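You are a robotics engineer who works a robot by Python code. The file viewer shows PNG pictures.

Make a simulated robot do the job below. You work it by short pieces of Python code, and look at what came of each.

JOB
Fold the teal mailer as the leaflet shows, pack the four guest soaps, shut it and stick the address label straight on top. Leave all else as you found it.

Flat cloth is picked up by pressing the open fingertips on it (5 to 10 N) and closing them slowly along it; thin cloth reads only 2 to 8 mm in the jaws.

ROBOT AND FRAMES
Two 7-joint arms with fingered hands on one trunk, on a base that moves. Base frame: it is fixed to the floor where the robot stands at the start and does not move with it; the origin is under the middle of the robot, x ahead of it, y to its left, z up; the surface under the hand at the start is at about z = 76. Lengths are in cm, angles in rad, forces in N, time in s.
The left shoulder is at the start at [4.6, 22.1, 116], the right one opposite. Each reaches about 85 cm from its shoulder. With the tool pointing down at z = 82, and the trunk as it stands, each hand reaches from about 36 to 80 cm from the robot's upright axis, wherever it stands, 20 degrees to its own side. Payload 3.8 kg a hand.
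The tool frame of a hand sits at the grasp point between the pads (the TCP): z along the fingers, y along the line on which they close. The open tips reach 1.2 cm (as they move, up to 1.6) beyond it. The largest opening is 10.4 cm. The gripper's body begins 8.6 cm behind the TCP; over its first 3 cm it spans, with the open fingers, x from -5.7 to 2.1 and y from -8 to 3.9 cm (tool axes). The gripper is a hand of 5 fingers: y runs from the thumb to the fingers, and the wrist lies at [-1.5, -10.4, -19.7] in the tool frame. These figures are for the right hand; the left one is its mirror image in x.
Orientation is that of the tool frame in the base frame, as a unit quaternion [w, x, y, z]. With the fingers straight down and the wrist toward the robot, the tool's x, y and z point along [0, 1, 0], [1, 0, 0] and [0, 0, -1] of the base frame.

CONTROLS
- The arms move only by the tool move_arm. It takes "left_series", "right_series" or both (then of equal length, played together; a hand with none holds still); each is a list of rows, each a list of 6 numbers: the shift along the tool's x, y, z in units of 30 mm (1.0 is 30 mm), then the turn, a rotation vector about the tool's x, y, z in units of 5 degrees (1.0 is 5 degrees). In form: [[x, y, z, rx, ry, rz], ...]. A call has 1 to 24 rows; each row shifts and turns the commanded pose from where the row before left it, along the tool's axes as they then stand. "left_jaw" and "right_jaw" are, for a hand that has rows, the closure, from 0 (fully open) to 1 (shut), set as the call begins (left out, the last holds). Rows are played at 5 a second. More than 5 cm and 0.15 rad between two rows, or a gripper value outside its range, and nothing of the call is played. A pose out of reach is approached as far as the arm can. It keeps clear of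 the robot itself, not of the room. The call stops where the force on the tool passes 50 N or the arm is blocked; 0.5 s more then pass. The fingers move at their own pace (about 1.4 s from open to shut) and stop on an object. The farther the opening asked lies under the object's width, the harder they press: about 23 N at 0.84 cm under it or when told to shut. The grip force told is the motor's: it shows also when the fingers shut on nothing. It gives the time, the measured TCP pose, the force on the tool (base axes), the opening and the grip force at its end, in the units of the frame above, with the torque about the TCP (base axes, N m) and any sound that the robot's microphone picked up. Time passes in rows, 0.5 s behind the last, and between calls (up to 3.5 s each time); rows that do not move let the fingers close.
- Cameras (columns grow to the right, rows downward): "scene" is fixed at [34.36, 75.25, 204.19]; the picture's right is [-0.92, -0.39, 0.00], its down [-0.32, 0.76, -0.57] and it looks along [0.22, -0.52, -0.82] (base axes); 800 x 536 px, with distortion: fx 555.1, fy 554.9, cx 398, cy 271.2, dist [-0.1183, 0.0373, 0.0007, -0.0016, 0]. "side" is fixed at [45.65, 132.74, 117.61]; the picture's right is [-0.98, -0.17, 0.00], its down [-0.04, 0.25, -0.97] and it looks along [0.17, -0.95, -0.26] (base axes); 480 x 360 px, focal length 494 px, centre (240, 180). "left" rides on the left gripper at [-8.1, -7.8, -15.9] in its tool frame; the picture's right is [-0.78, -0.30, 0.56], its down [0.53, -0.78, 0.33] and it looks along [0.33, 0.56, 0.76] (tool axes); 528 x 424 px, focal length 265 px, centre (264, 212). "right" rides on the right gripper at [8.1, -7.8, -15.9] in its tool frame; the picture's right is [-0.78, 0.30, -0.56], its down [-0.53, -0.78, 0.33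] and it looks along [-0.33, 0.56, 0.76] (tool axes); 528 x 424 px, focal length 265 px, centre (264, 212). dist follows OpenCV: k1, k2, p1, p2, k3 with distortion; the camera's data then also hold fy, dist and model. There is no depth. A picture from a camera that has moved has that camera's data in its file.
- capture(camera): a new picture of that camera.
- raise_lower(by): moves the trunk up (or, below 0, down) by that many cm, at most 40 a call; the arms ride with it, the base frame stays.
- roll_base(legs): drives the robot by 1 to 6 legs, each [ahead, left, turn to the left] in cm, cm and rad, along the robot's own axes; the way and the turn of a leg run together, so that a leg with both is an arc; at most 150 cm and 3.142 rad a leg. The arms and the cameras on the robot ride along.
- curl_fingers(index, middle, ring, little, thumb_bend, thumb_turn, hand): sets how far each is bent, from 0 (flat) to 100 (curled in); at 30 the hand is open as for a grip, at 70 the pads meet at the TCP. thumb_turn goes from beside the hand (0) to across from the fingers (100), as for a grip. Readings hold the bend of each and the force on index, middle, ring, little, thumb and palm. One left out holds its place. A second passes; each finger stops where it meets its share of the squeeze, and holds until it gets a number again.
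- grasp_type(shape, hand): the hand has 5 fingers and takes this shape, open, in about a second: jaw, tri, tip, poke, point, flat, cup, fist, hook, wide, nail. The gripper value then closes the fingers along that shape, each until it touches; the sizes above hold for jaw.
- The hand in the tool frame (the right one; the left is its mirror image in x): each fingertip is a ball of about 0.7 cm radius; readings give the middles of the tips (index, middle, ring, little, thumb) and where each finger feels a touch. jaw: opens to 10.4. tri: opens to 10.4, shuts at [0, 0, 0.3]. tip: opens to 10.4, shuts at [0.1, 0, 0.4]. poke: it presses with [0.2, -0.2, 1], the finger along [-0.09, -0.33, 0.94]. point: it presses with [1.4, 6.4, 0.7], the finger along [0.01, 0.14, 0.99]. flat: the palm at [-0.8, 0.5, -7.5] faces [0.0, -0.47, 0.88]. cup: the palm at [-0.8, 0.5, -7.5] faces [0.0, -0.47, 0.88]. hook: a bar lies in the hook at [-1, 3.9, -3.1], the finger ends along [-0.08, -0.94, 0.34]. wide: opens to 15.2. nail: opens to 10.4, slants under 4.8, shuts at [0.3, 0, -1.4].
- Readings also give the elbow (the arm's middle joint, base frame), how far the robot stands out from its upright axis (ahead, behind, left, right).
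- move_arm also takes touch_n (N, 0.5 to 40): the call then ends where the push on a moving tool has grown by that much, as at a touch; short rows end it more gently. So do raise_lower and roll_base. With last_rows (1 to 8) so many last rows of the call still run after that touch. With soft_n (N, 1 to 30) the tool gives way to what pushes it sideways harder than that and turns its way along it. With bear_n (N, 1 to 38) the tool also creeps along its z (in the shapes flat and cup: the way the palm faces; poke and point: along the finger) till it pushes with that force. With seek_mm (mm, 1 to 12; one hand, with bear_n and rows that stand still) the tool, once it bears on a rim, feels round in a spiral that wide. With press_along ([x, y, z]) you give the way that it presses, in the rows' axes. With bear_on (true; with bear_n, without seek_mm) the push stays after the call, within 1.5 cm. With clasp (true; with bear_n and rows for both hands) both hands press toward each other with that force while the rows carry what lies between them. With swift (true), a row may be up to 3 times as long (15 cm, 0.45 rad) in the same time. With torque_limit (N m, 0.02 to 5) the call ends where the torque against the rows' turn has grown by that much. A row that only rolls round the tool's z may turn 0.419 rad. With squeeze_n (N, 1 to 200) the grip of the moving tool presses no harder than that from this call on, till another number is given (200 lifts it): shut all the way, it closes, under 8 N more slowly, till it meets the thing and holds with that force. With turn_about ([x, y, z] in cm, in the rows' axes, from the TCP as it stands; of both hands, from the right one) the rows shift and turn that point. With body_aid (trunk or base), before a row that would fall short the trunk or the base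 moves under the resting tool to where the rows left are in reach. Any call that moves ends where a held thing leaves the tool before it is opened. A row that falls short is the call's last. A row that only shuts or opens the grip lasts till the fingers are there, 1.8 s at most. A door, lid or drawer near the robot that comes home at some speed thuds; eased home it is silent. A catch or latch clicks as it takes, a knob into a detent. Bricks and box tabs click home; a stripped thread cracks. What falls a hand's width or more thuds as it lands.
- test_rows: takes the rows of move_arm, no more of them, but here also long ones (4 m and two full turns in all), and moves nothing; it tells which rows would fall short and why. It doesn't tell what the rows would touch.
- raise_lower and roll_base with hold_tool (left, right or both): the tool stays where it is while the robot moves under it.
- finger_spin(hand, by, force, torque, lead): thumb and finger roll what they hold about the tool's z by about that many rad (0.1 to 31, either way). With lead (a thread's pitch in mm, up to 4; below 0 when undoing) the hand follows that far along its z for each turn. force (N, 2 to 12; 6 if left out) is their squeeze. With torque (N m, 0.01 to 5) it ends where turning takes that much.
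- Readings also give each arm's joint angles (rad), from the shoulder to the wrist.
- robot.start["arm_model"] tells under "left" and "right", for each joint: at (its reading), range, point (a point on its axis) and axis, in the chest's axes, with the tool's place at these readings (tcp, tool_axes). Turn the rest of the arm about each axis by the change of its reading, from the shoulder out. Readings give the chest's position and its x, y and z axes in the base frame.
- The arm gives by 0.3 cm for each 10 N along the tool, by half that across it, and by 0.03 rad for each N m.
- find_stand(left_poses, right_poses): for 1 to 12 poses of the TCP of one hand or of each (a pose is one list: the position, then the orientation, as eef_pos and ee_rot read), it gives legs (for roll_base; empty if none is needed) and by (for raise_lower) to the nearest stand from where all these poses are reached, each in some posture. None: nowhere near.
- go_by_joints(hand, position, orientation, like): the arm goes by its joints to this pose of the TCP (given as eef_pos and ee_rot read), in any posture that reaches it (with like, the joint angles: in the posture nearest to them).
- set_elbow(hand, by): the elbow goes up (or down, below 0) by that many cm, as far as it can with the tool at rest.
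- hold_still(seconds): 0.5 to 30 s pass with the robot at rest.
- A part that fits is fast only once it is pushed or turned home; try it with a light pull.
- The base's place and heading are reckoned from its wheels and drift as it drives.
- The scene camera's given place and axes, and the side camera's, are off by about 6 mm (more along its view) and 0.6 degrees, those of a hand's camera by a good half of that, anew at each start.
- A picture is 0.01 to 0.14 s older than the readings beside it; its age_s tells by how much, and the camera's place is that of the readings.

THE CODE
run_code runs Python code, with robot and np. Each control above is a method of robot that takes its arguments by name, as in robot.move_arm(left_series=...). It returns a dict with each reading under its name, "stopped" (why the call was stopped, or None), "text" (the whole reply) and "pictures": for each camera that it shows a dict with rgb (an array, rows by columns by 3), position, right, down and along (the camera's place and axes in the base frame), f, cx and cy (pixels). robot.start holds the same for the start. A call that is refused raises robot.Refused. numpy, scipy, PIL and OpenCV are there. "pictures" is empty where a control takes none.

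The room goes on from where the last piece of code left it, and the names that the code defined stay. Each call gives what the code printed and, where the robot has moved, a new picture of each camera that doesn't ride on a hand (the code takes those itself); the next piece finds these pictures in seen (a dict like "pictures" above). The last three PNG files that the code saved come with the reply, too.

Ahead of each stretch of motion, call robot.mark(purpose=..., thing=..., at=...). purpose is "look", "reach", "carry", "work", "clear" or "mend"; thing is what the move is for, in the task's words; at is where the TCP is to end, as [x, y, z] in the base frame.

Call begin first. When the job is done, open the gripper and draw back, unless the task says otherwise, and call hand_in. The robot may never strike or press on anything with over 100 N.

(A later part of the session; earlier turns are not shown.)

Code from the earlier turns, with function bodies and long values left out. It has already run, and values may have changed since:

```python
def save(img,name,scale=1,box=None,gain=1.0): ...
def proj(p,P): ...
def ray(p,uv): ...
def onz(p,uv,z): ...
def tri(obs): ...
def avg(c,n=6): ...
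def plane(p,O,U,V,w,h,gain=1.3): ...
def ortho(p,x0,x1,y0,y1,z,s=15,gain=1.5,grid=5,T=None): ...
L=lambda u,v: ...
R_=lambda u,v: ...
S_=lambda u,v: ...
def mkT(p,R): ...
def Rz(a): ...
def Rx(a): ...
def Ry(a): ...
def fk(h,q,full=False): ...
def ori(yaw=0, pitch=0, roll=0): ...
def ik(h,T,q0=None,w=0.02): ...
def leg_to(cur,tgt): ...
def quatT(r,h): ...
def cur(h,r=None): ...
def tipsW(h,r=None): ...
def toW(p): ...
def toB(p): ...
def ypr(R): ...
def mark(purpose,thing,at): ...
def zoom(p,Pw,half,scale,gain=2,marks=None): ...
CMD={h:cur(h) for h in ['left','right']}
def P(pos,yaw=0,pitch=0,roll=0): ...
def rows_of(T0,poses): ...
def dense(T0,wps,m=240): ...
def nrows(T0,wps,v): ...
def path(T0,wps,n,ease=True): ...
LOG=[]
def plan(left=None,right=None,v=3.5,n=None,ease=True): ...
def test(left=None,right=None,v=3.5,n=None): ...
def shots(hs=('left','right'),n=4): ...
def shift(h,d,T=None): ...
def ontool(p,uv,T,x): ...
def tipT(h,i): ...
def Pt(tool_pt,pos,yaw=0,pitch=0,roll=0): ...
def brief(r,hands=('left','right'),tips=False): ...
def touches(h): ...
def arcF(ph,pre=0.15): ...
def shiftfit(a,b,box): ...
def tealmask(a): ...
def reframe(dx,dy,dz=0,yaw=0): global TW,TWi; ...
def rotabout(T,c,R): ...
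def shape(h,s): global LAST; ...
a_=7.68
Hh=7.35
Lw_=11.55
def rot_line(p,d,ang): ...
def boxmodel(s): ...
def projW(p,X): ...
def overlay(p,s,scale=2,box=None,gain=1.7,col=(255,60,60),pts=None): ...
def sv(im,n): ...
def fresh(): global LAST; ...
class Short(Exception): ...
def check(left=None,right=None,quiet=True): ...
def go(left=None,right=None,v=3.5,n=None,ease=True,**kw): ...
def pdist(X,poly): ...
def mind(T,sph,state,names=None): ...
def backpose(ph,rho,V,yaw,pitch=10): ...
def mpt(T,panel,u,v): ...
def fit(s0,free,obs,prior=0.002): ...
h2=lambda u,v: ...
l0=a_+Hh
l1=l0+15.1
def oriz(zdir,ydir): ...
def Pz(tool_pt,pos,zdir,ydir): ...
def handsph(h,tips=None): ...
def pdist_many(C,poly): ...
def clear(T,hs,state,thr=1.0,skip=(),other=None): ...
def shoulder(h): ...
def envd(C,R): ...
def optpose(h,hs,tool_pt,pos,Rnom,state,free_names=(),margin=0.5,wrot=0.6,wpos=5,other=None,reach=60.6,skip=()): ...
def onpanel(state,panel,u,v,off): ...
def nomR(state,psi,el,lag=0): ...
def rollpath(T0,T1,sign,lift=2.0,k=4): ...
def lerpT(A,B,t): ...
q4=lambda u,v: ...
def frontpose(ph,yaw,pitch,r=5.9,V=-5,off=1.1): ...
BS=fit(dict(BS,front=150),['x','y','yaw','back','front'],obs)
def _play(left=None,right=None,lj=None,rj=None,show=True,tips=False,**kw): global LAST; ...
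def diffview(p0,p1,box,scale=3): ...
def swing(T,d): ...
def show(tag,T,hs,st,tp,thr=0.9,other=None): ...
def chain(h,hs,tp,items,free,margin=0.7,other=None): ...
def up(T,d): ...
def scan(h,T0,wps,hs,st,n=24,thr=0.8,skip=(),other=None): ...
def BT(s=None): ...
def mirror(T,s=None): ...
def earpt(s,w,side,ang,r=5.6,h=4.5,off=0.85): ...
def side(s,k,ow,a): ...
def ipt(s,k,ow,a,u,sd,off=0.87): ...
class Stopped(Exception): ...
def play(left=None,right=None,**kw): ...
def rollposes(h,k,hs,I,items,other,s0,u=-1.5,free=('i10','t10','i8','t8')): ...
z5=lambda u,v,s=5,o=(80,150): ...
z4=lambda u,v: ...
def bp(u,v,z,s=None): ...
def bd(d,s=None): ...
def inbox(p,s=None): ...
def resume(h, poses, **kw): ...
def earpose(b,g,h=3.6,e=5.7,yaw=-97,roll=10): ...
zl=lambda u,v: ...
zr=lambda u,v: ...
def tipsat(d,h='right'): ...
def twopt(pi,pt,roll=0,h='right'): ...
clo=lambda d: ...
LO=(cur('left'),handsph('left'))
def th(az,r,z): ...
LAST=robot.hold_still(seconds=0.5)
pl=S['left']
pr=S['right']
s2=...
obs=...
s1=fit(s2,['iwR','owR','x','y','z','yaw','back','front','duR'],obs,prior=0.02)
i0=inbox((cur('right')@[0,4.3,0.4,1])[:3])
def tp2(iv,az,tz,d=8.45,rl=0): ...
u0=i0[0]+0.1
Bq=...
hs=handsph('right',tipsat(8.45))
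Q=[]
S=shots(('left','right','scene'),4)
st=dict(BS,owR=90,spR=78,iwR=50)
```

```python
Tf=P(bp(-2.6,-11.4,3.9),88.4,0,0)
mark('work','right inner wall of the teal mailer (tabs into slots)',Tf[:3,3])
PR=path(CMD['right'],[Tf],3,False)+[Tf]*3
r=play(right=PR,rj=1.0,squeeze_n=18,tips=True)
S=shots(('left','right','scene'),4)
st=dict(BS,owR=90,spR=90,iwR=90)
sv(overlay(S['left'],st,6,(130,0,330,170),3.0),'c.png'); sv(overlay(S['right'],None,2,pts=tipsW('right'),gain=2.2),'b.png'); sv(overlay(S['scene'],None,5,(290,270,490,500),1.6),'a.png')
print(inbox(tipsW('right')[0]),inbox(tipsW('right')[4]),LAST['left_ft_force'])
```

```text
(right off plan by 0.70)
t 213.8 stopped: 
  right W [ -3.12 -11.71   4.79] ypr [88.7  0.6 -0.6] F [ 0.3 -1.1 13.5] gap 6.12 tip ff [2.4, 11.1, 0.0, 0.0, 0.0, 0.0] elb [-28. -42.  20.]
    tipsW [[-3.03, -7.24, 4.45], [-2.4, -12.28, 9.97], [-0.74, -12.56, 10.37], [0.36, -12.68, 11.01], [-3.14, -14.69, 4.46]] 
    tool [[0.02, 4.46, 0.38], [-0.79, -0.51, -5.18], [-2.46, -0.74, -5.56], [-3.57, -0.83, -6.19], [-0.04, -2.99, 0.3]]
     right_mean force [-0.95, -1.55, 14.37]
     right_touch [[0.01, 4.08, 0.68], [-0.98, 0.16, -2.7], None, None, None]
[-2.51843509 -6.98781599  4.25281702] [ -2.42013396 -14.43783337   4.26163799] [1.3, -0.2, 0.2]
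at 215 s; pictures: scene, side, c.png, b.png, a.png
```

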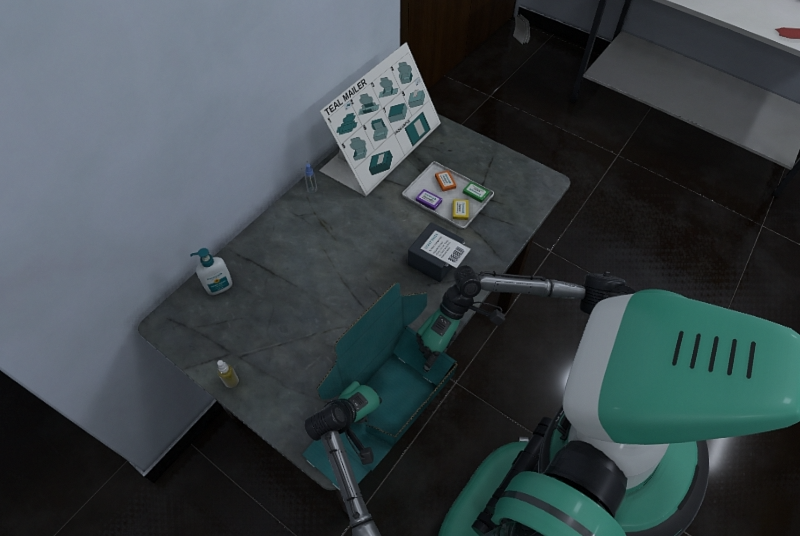

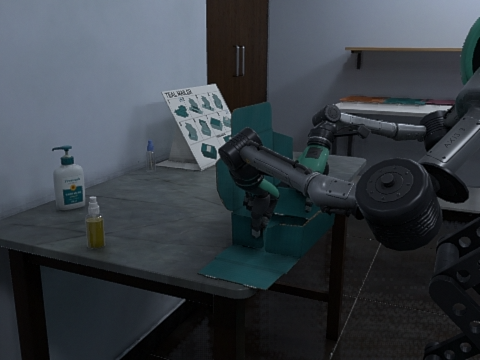

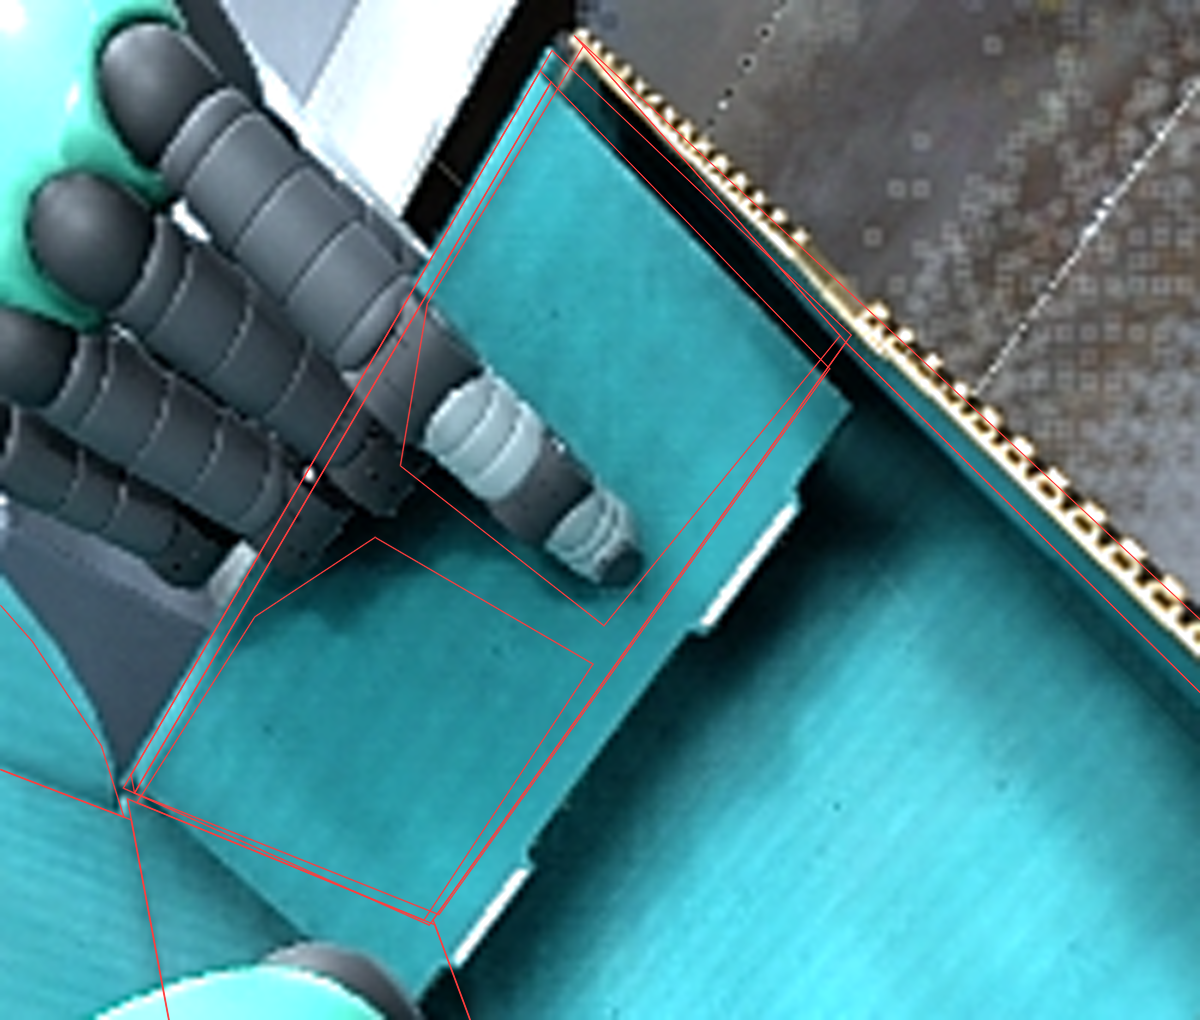

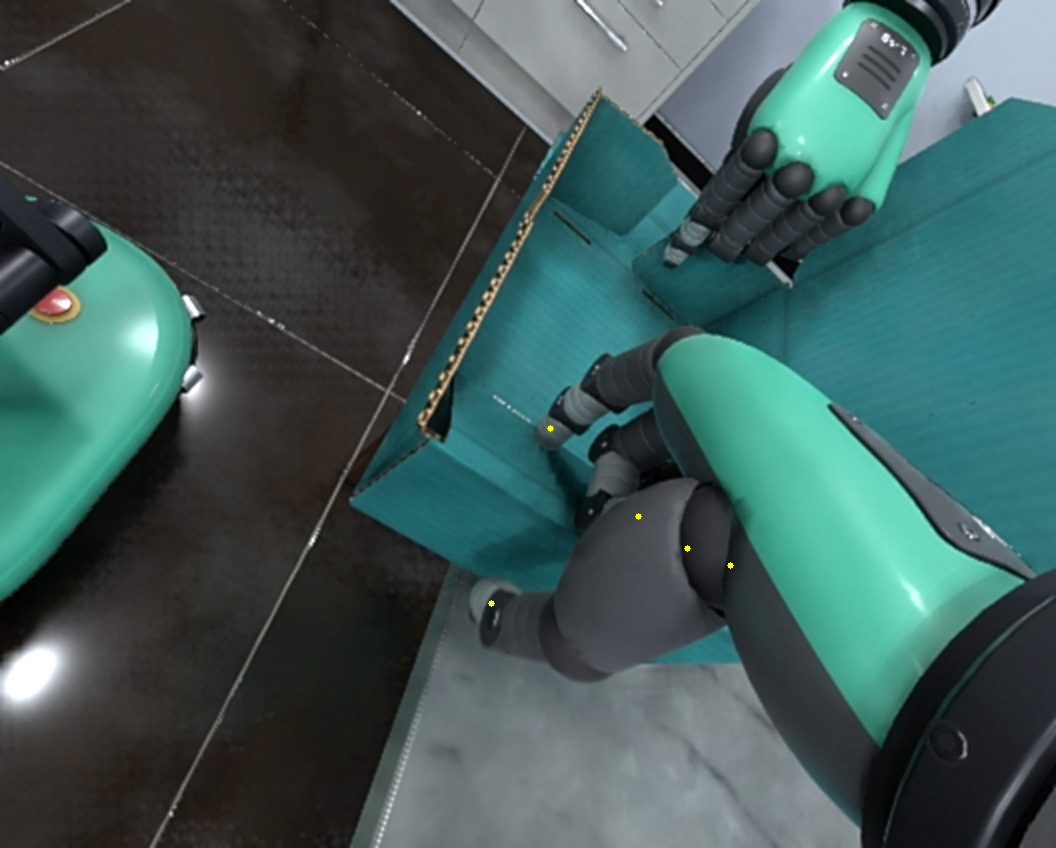

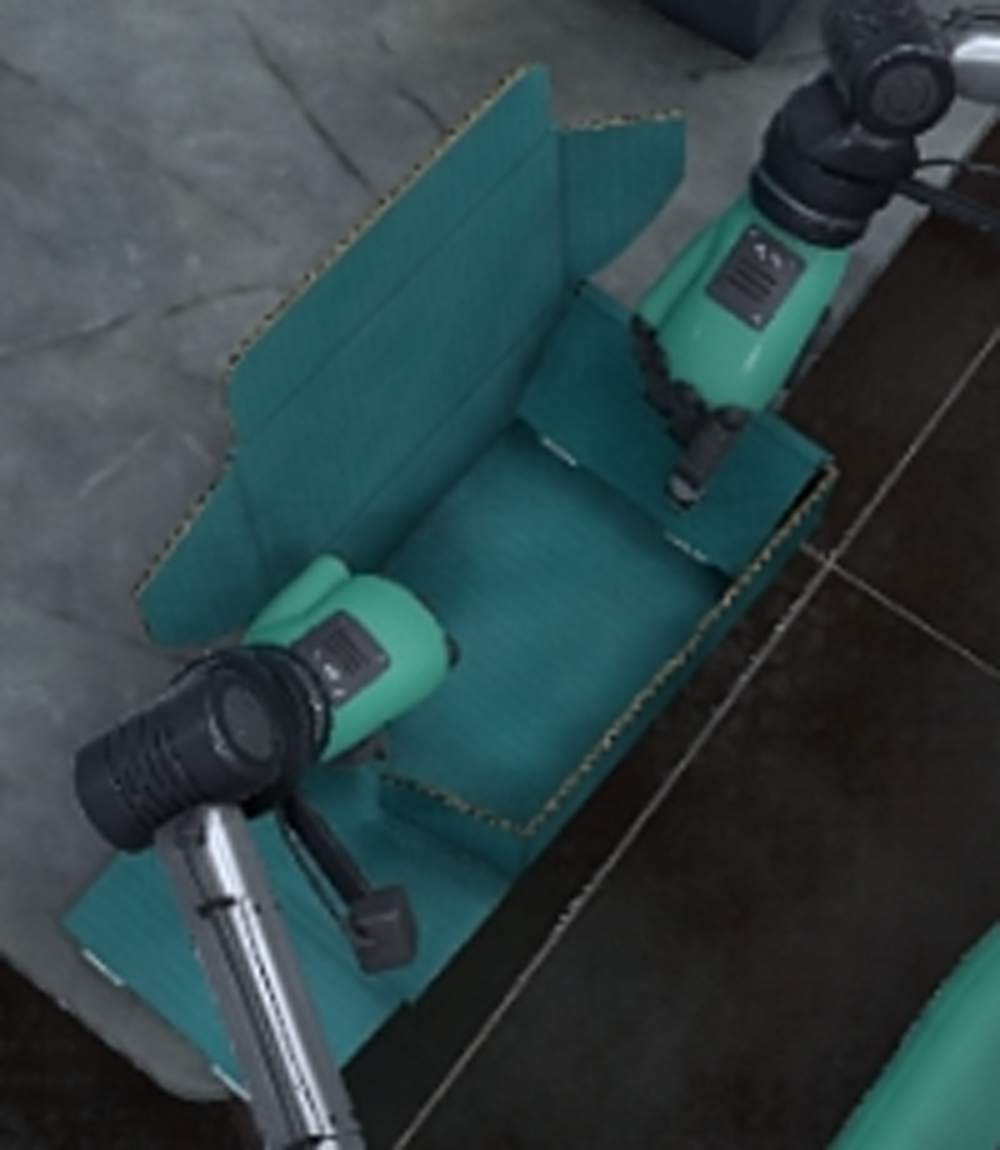

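```python
print('\n'.join(l for l in LOG[-1].split('\n') if l.startswith('right') or ':' not in l or 'sound' in l))
LAST=robot.hold_still(seconds=0.5); brief(LAST,('right',),tips=True); print(LAST['right_bend'],LAST['right_gripper_force'])
```

```text
right_eef_pos: [48.28, 16.3, 80.79]
right_ee_rot: [0.006, 0.144, 0.99, 0.004]
right_ft_force: [0.0, -1.1, 13.5]
right_mean force: [-0.95, -1.55, 14.37]
right_torque: [0.14, -0.13, -0.06]
right_finger_gap: 6.12
right_gripper_force: 0.1
right_shape: tip
right_bend: [41.0, 96.0, 95.0, 96.0, 49.0, 100.0]
right_finger forces: [2.4, 11.1, 0.0, 0.0, 0.0, 0.0]
right_fingertips: [[0.02, 4.46, 0.38], [-0.79, -0.51, -5.18], [-2.46, -0.74, -5.56], [-3.57, -0.83, -6.19], [-0.04, -2.99, 0.3]]
right_touch: [[0.01, 4.08, 0.68], [-0.98, 0.16, -2.7], -, -, -]
right_joint angles: [0.613, 0.632, -0.668, 1.805, 1.279, -1.332, -0.85]
right_elbow: [16.22, -6.22, 95.74]
right joints allow a turn about the tool's z of: [2.618, -2.618]
t 217.0 stopped: 
  right W [ -3.15 -11.59   4.76] ypr [88.7  0.4 -0.5] F [ 0.6 -0.4 11.2] gap 4.36 tip ff [2.7, 11.2, 0.0, 0.0, 3.4, 0.0] elb [-28. -42.  20.]
    tipsW [[-2.97, -7.43, 4.39], [-2.37, -12.06, 10.12], [-0.77, -12.39, 10.49], [0.41, -12.48, 11.03], [-3.16, -12.85, 4.44]] 
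    tool [[-0.08, 4.16, 0.4], [-0.84, -0.41, -5.36], [-2.45, -0.7, -5.71], [-3.64, -0.76, -6.24], [-0.02, -1.26, 0.31]]
     right_mean force [-0.16, -1.18, 13.74]
     right_touch [[0.0, 3.68, 0.75], [-0.88, 0.22, -2.85], None, None, [0.03, -0.8, 0.31]]
[43.0, 96.0, 96.0, 97.0, 66.0, 100.0] 5.6
at 217 s; pictures: scene, side
```

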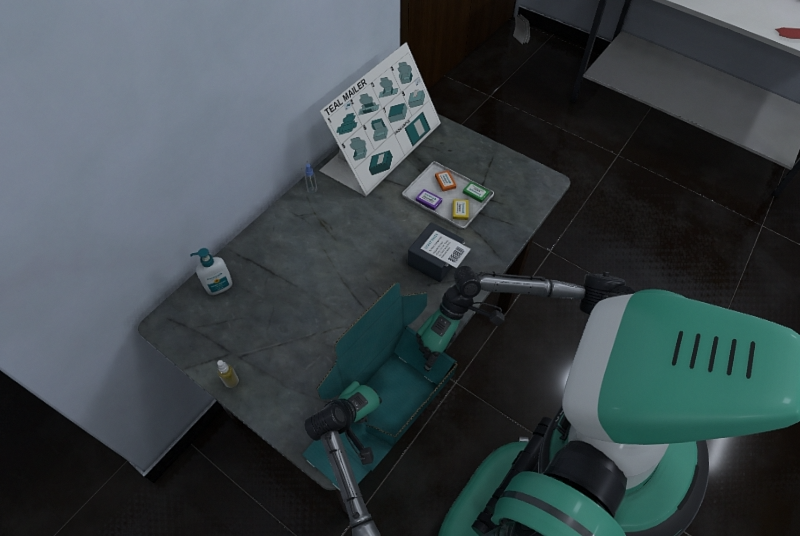

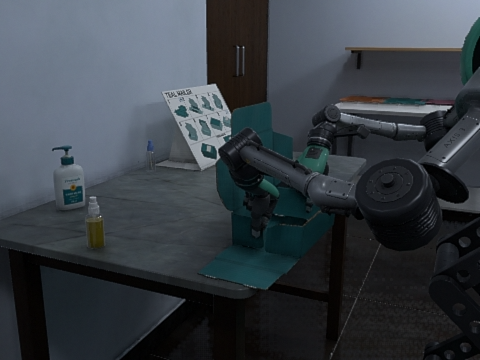

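```python
LAST=robot.hold_still(seconds=1.5); brief(LAST,('right',),tips=True); print(LAST['right_bend'],LAST['right_gripper_force'])
S=shots(('left',),4)
sv(overlay(S['left'],st,6,(130,0,330,170),3.0),'c.png')
```

```text
t 218.7 stopped: 
  right W [ -3.2  -11.84   4.51] ypr [88.7 -0.4 -0.3] F [ 0.9 -5.1  9.8] gap 2.77 tip ff [3.3, 8.4, 0.1, 0.0, 15.3, 0.1] elb [-28. -42.  19.]
    tipsW [[-3.22, -9.14, 4.12], [-2.44, -11.9, 10.26], [-0.66, -12.32, 10.89], [0.48, -12.48, 11.42], [-3.14, -12.69, 4.41]] 
    tool [[0.09, 2.7, 0.37], [-0.79, -0.08, -5.75], [-2.58, -0.47, -6.36], [-3.72, -0.6, -6.89], [-0.07, -0.85, 0.11]]
     right_mean force [0.52, -1.59, 10.17]
     right_touch [[0.1, 2.19, 0.55], [-1.0, 0.32, -3.02], None, None, [-0.07, -0.43, 0.23]]
[55.0, 100.0, 100.0, 100.0, 65.0, 100.0] 18.4
at 219 s; pictures: scene, side, c.png
```

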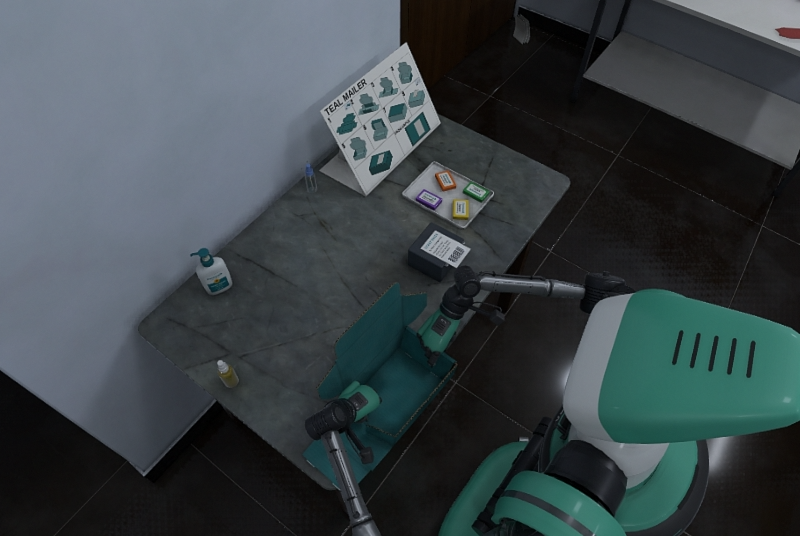

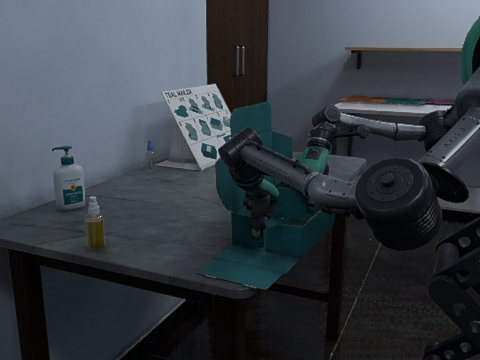

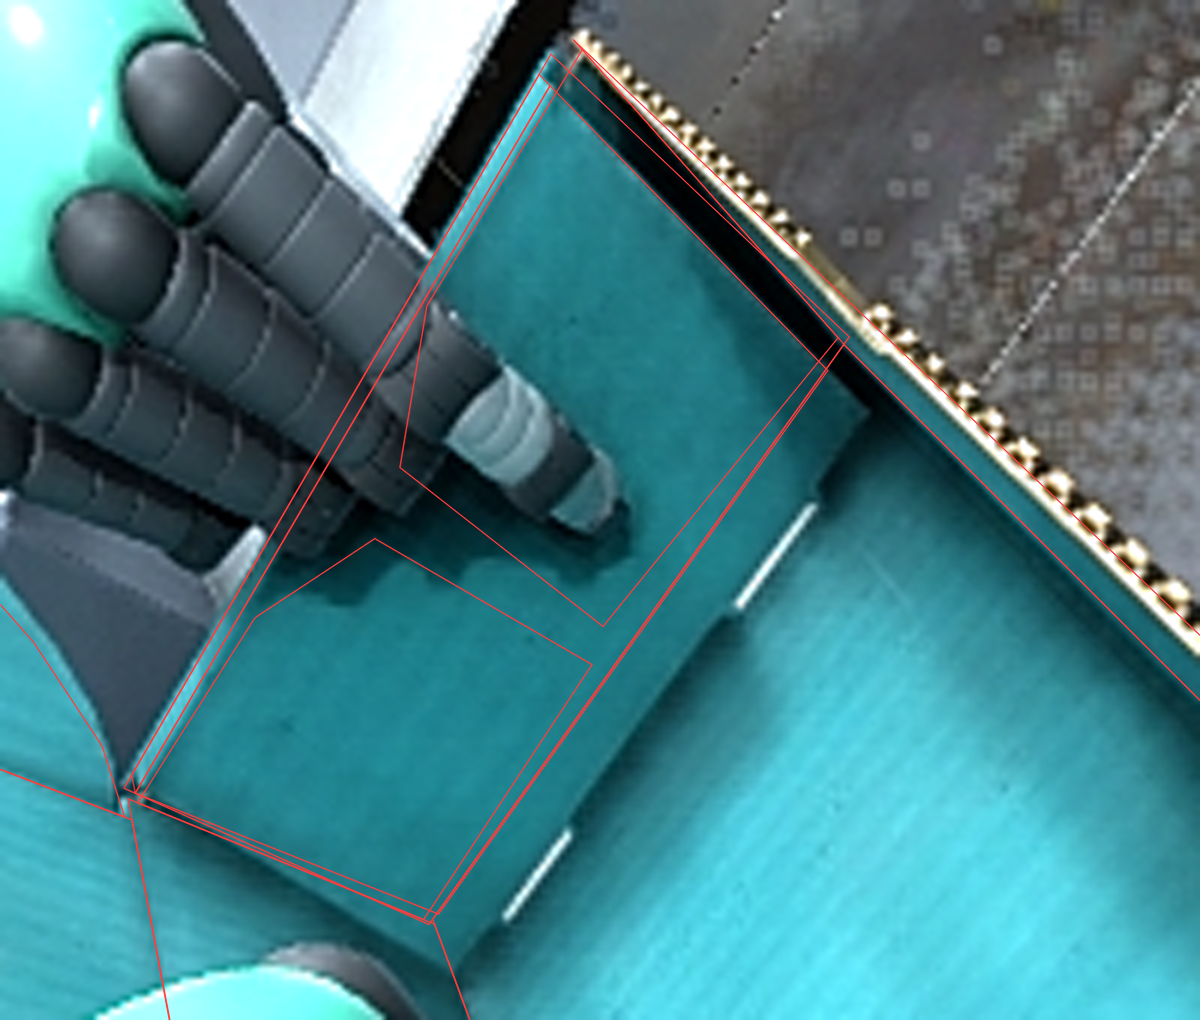

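```python
Tu=up(Tf,[0,0,0.85])
r=play(right=[Tu]*6,tips=True); print(LAST['right_bend'],LAST['right_gripper_force'])
S=shots(('left',),4)
sv(overlay(S['left'],st,6,(130,0,330,170),3.0),'c.png')
```

```text
t 220.5 stopped: 
  right W [ -3.1  -11.74   5.07] ypr [88.9 -0.2 -0.1] F [-1.8 -2.6  0.4] gap 1.87 tip ff [9.9, 3.9, 0.0, 0.0, 16.3, 0.1] elb [-28. -42.  20.]
    tipsW [[-3.17, -9.08, 4.6], [-2.3, -11.94, 10.8], [-0.62, -12.33, 11.58], [0.54, -12.32, 12.06], [-3.22, -12.06, 4.92]] 
    tool [[0.12, 2.66, 0.46], [-0.82, -0.2, -5.73], [-2.5, -0.56, -6.5], [-3.67, -0.53, -6.98], [0.12, -0.32, 0.15]]
     right_mean force [-1.91, -1.77, -0.24]
     right_touch [[0.09, 2.17, 0.59], [-1.01, 0.88, -2.81], None, None, [0.09, 0.14, 0.18]]
[56.0, 100.0, 100.0, 100.0, 72.0, 100.0] 18.6
at 221 s; pictures: scene, side, c.png
```

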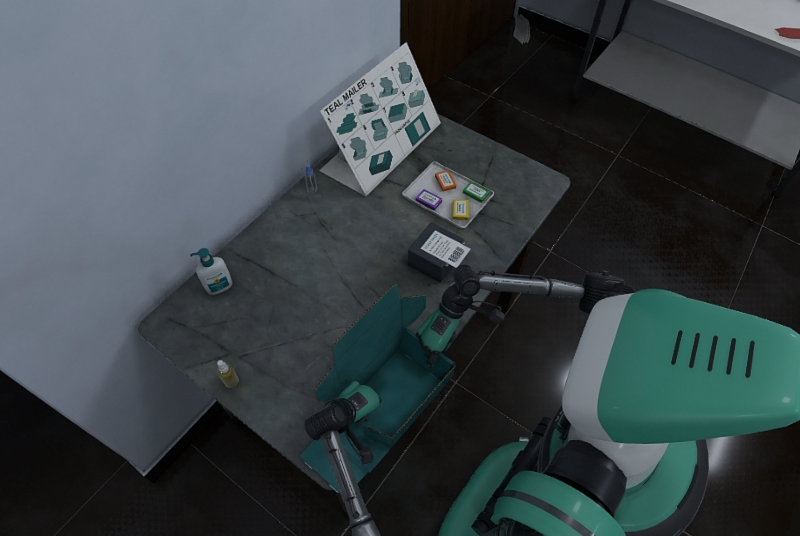

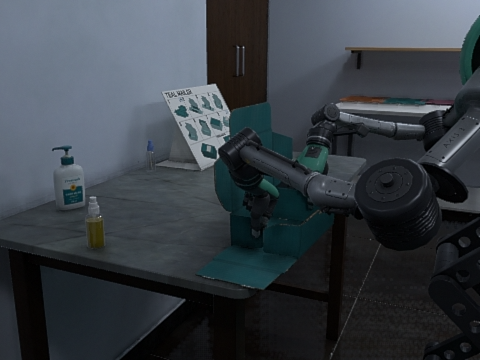

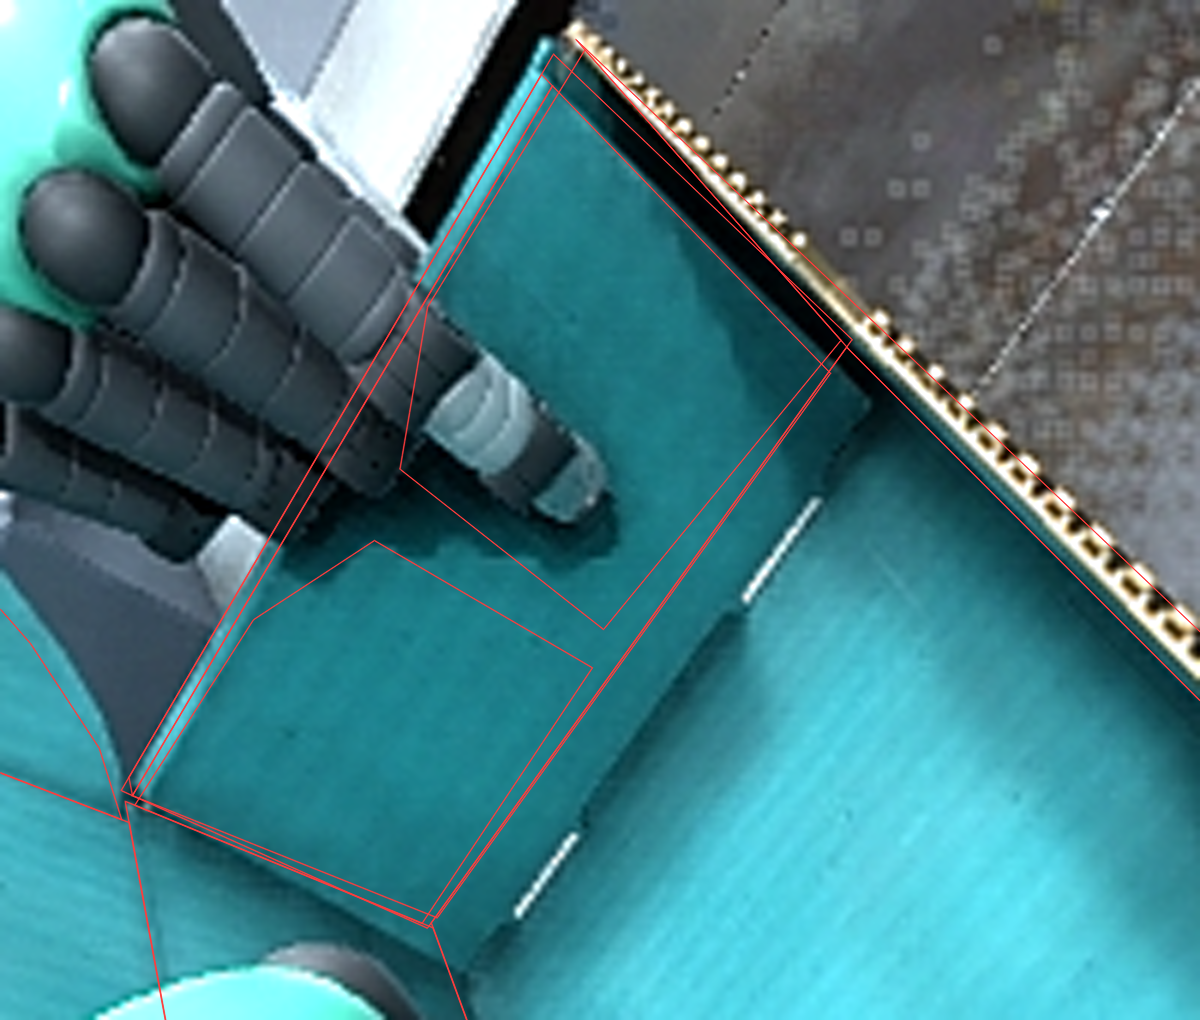

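```python
T0=CMD['right']; piv=(T0@[0.1,0.1,0.2,1])[:3]
T1=up(rot_line(piv,bd([1,0,0]),16)@T0,[0,0,-0.3]); print(ypr(T1[:3,:3]),inbox(T1[:3,3]))
r=play(right=path(T0,[T1],4,False)+[T1]*3,squeeze_n=200,rj=1.0,tips=True); print(LAST['right_bend'],LAST['right_gripper_force'],LAST['left_ft_force'])
S=shots(('left','right'),4)
sv(overlay(S['left'],st,6,(130,0,330,170),3.0),'c.png'); sv(overlay(S['right'],None,2,pts=tipsW('right'),gain=2.2),'b.png')
```

```text
[88.4 16.   0. ] [ -2.6        -11.45125364   4.4146886 ]
t 222.0 stopped: 
  right W [ -3.22 -11.88   4.78] ypr [88.5 15.3 -0.1] F [-1.5 -0.6  1.3] gap 1.76 tip ff [13.0, 8.8, 0.0, 0.0, 21.3, 0.0] elb [-31. -42.  19.]
    tipsW [[-3.24, -9.46, 5.13], [-2.35, -13.47, 10.31], [-0.78, -14.2, 10.9], [0.38, -14.33, 11.38], [-3.31, -11.99, 4.52]] 
    tool [[0.09, 2.43, 0.3], [-0.91, -0.05, -5.75], [-2.5, -0.56, -6.5], [-3.67, -0.53, -6.98], [0.09, -0.18, 0.22]]
     right_mean force [-1.85, -1.04, 1.46]
     right_touch [[0.13, 1.95, 0.33], [-1.09, 1.48, -2.55], None, None, [0.14, 0.17, 0.34]]
[57.0, 100.0, 100.0, 100.0, 71.0, 100.0] 22.8 [1.2, 1.8, 0.5]
at 222 s; pictures: scene, side, c.png, b.png
```

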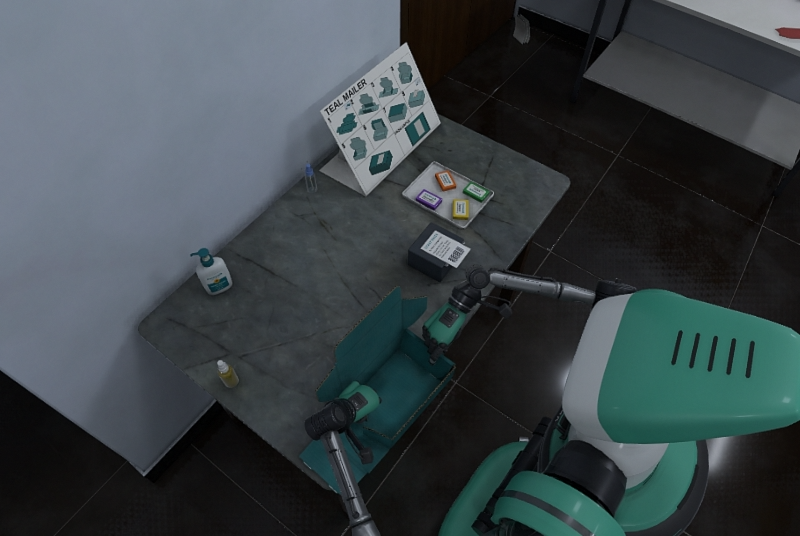

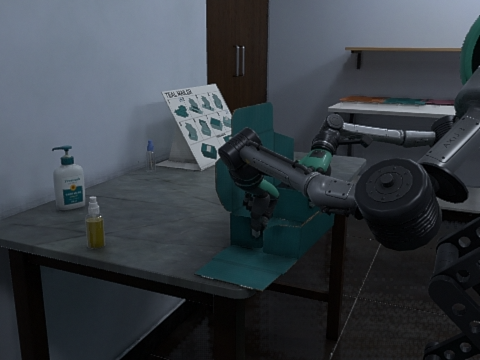

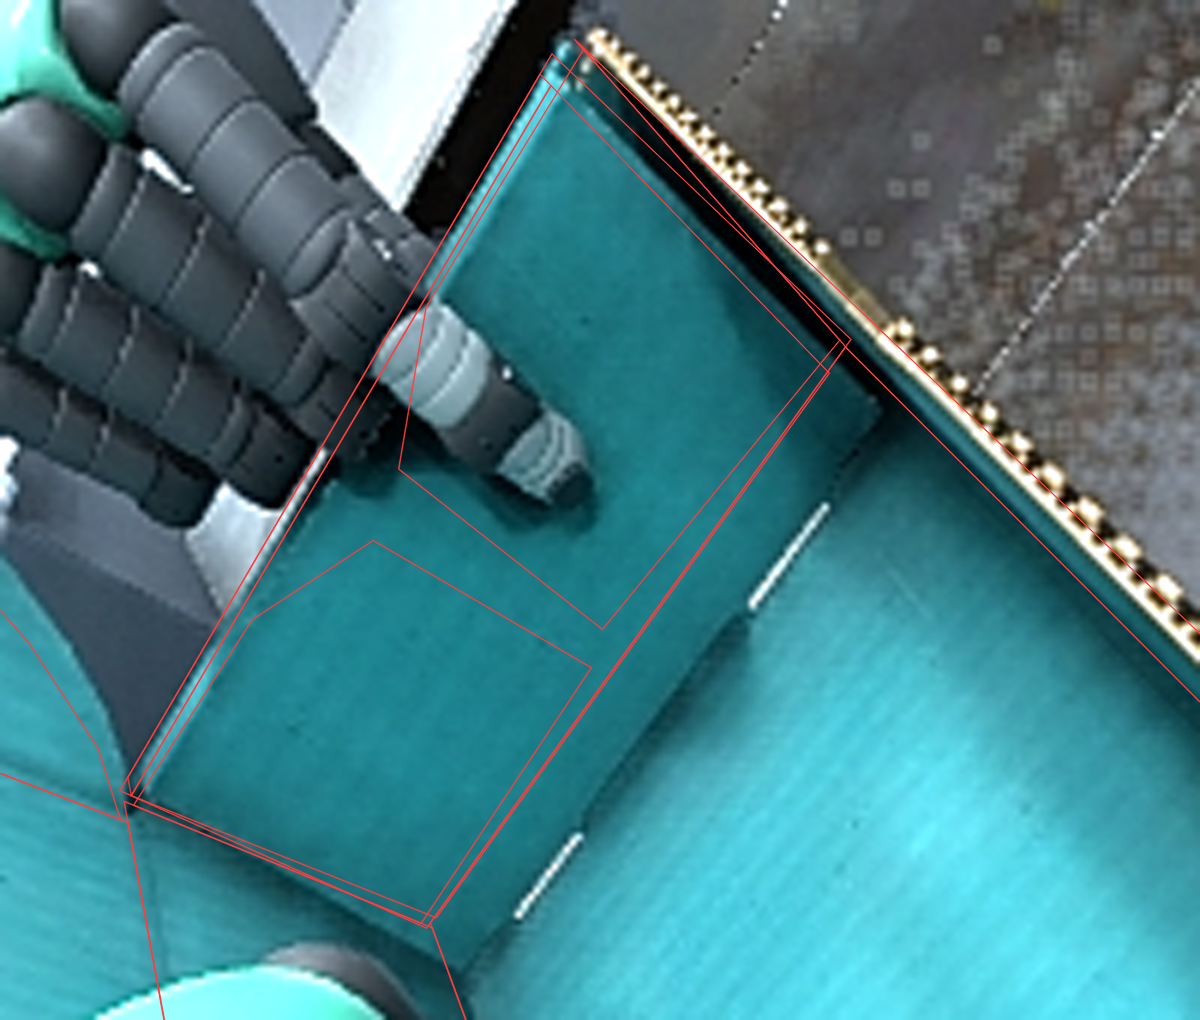

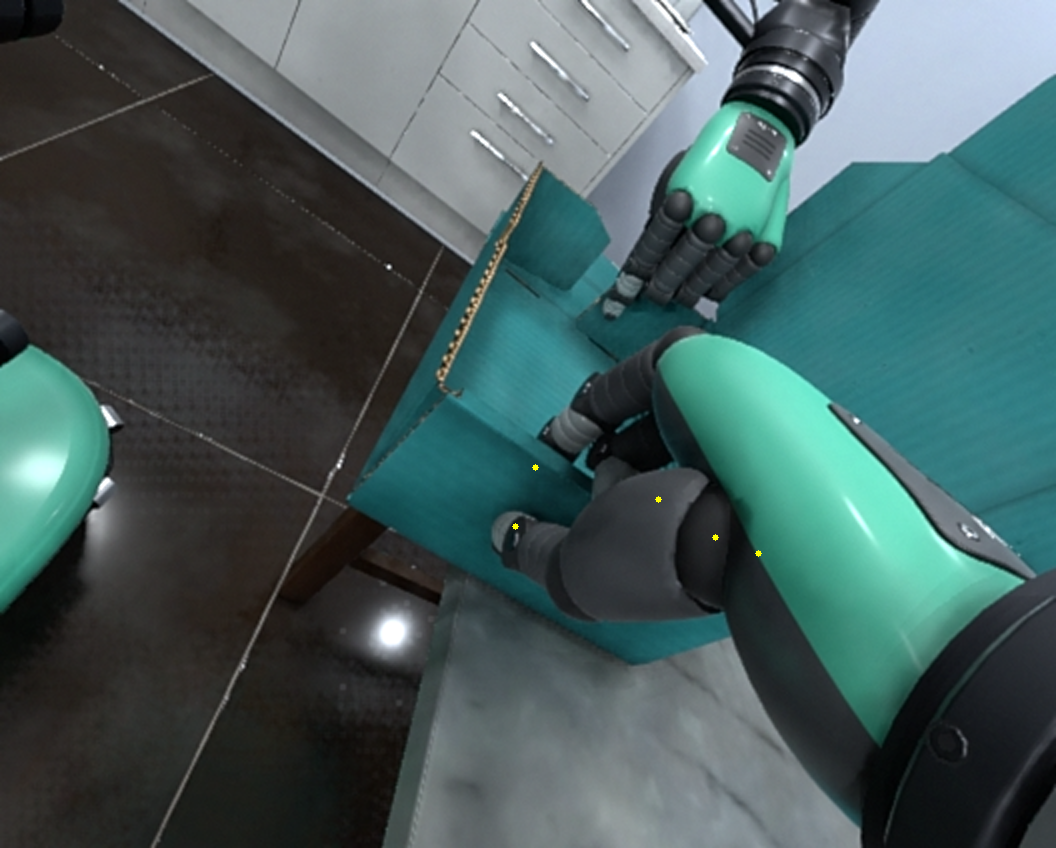

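```python
Th=P(bp(-1.6,-11.6,10.3),88.4,4,0)
mark('mend','right inner wall of the teal mailer (deeper pinch)',Th[:3,3])
T0=CMD['right']
r=resume('right',[T0,up(T0,[0,0,0.3])]+path(up(T0,[0,0,0.3]),[Th],4),rj=0.45)
S=shots(('left',),2); sv(overlay(S['left'],st,2,gain=2.2),'c.png')
```

```text
t 229.3 stopped: 
  right W [ -2.35 -11.76  10.6 ] ypr [88.1  4.2 -0.1] F [-0.5  0.2  0.4] gap 5.88 tip ff [0.1, 0.0, 0.0, 0.0, 0.0, 0.1] elb [-27. -42.  21.]
at 229 s; pictures: scene, side, c.png
```

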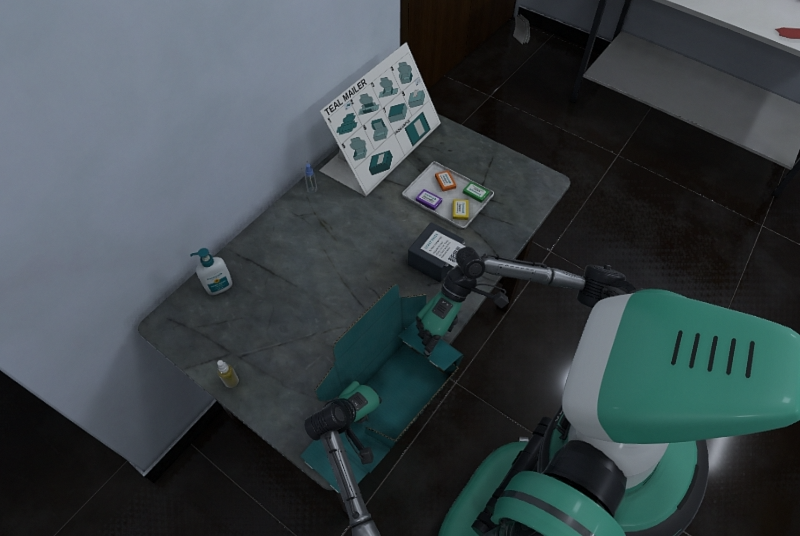

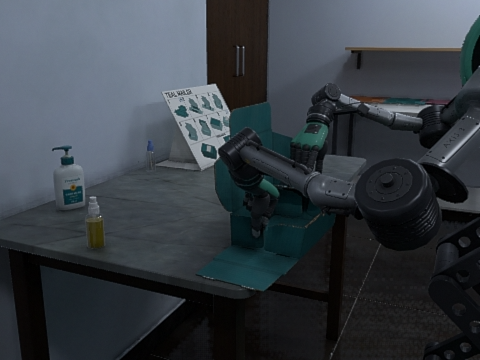

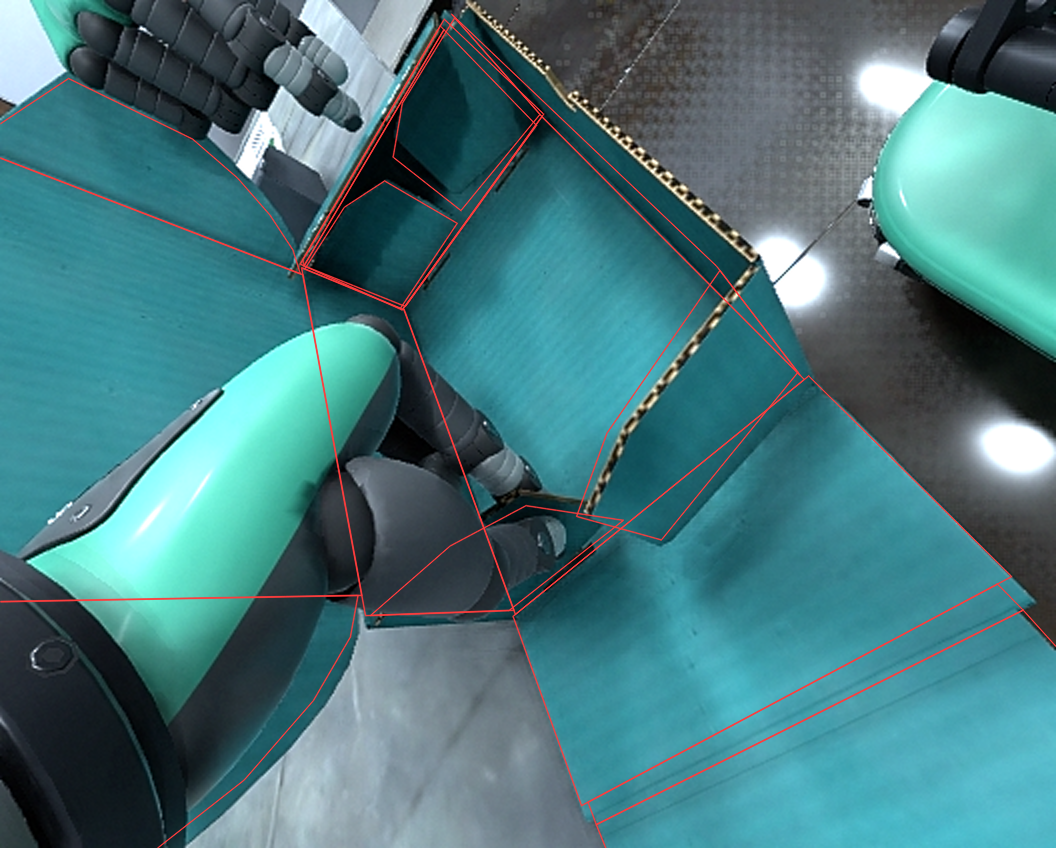

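```python
S=shots(('left','right','scene'),5)
sv(overlay(S['left'],None,6,(130,0,330,170),3.0),'c.png'); sv(overlay(S['right'],None,2,pts=tipsW('right'),gain=2.2),'b.png'); sv(overlay(S['scene'],None,5,(290,270,490,500),1.6),'a.png')
```

```text
at 229 s; pictures: c.png, b.png, a.png
```

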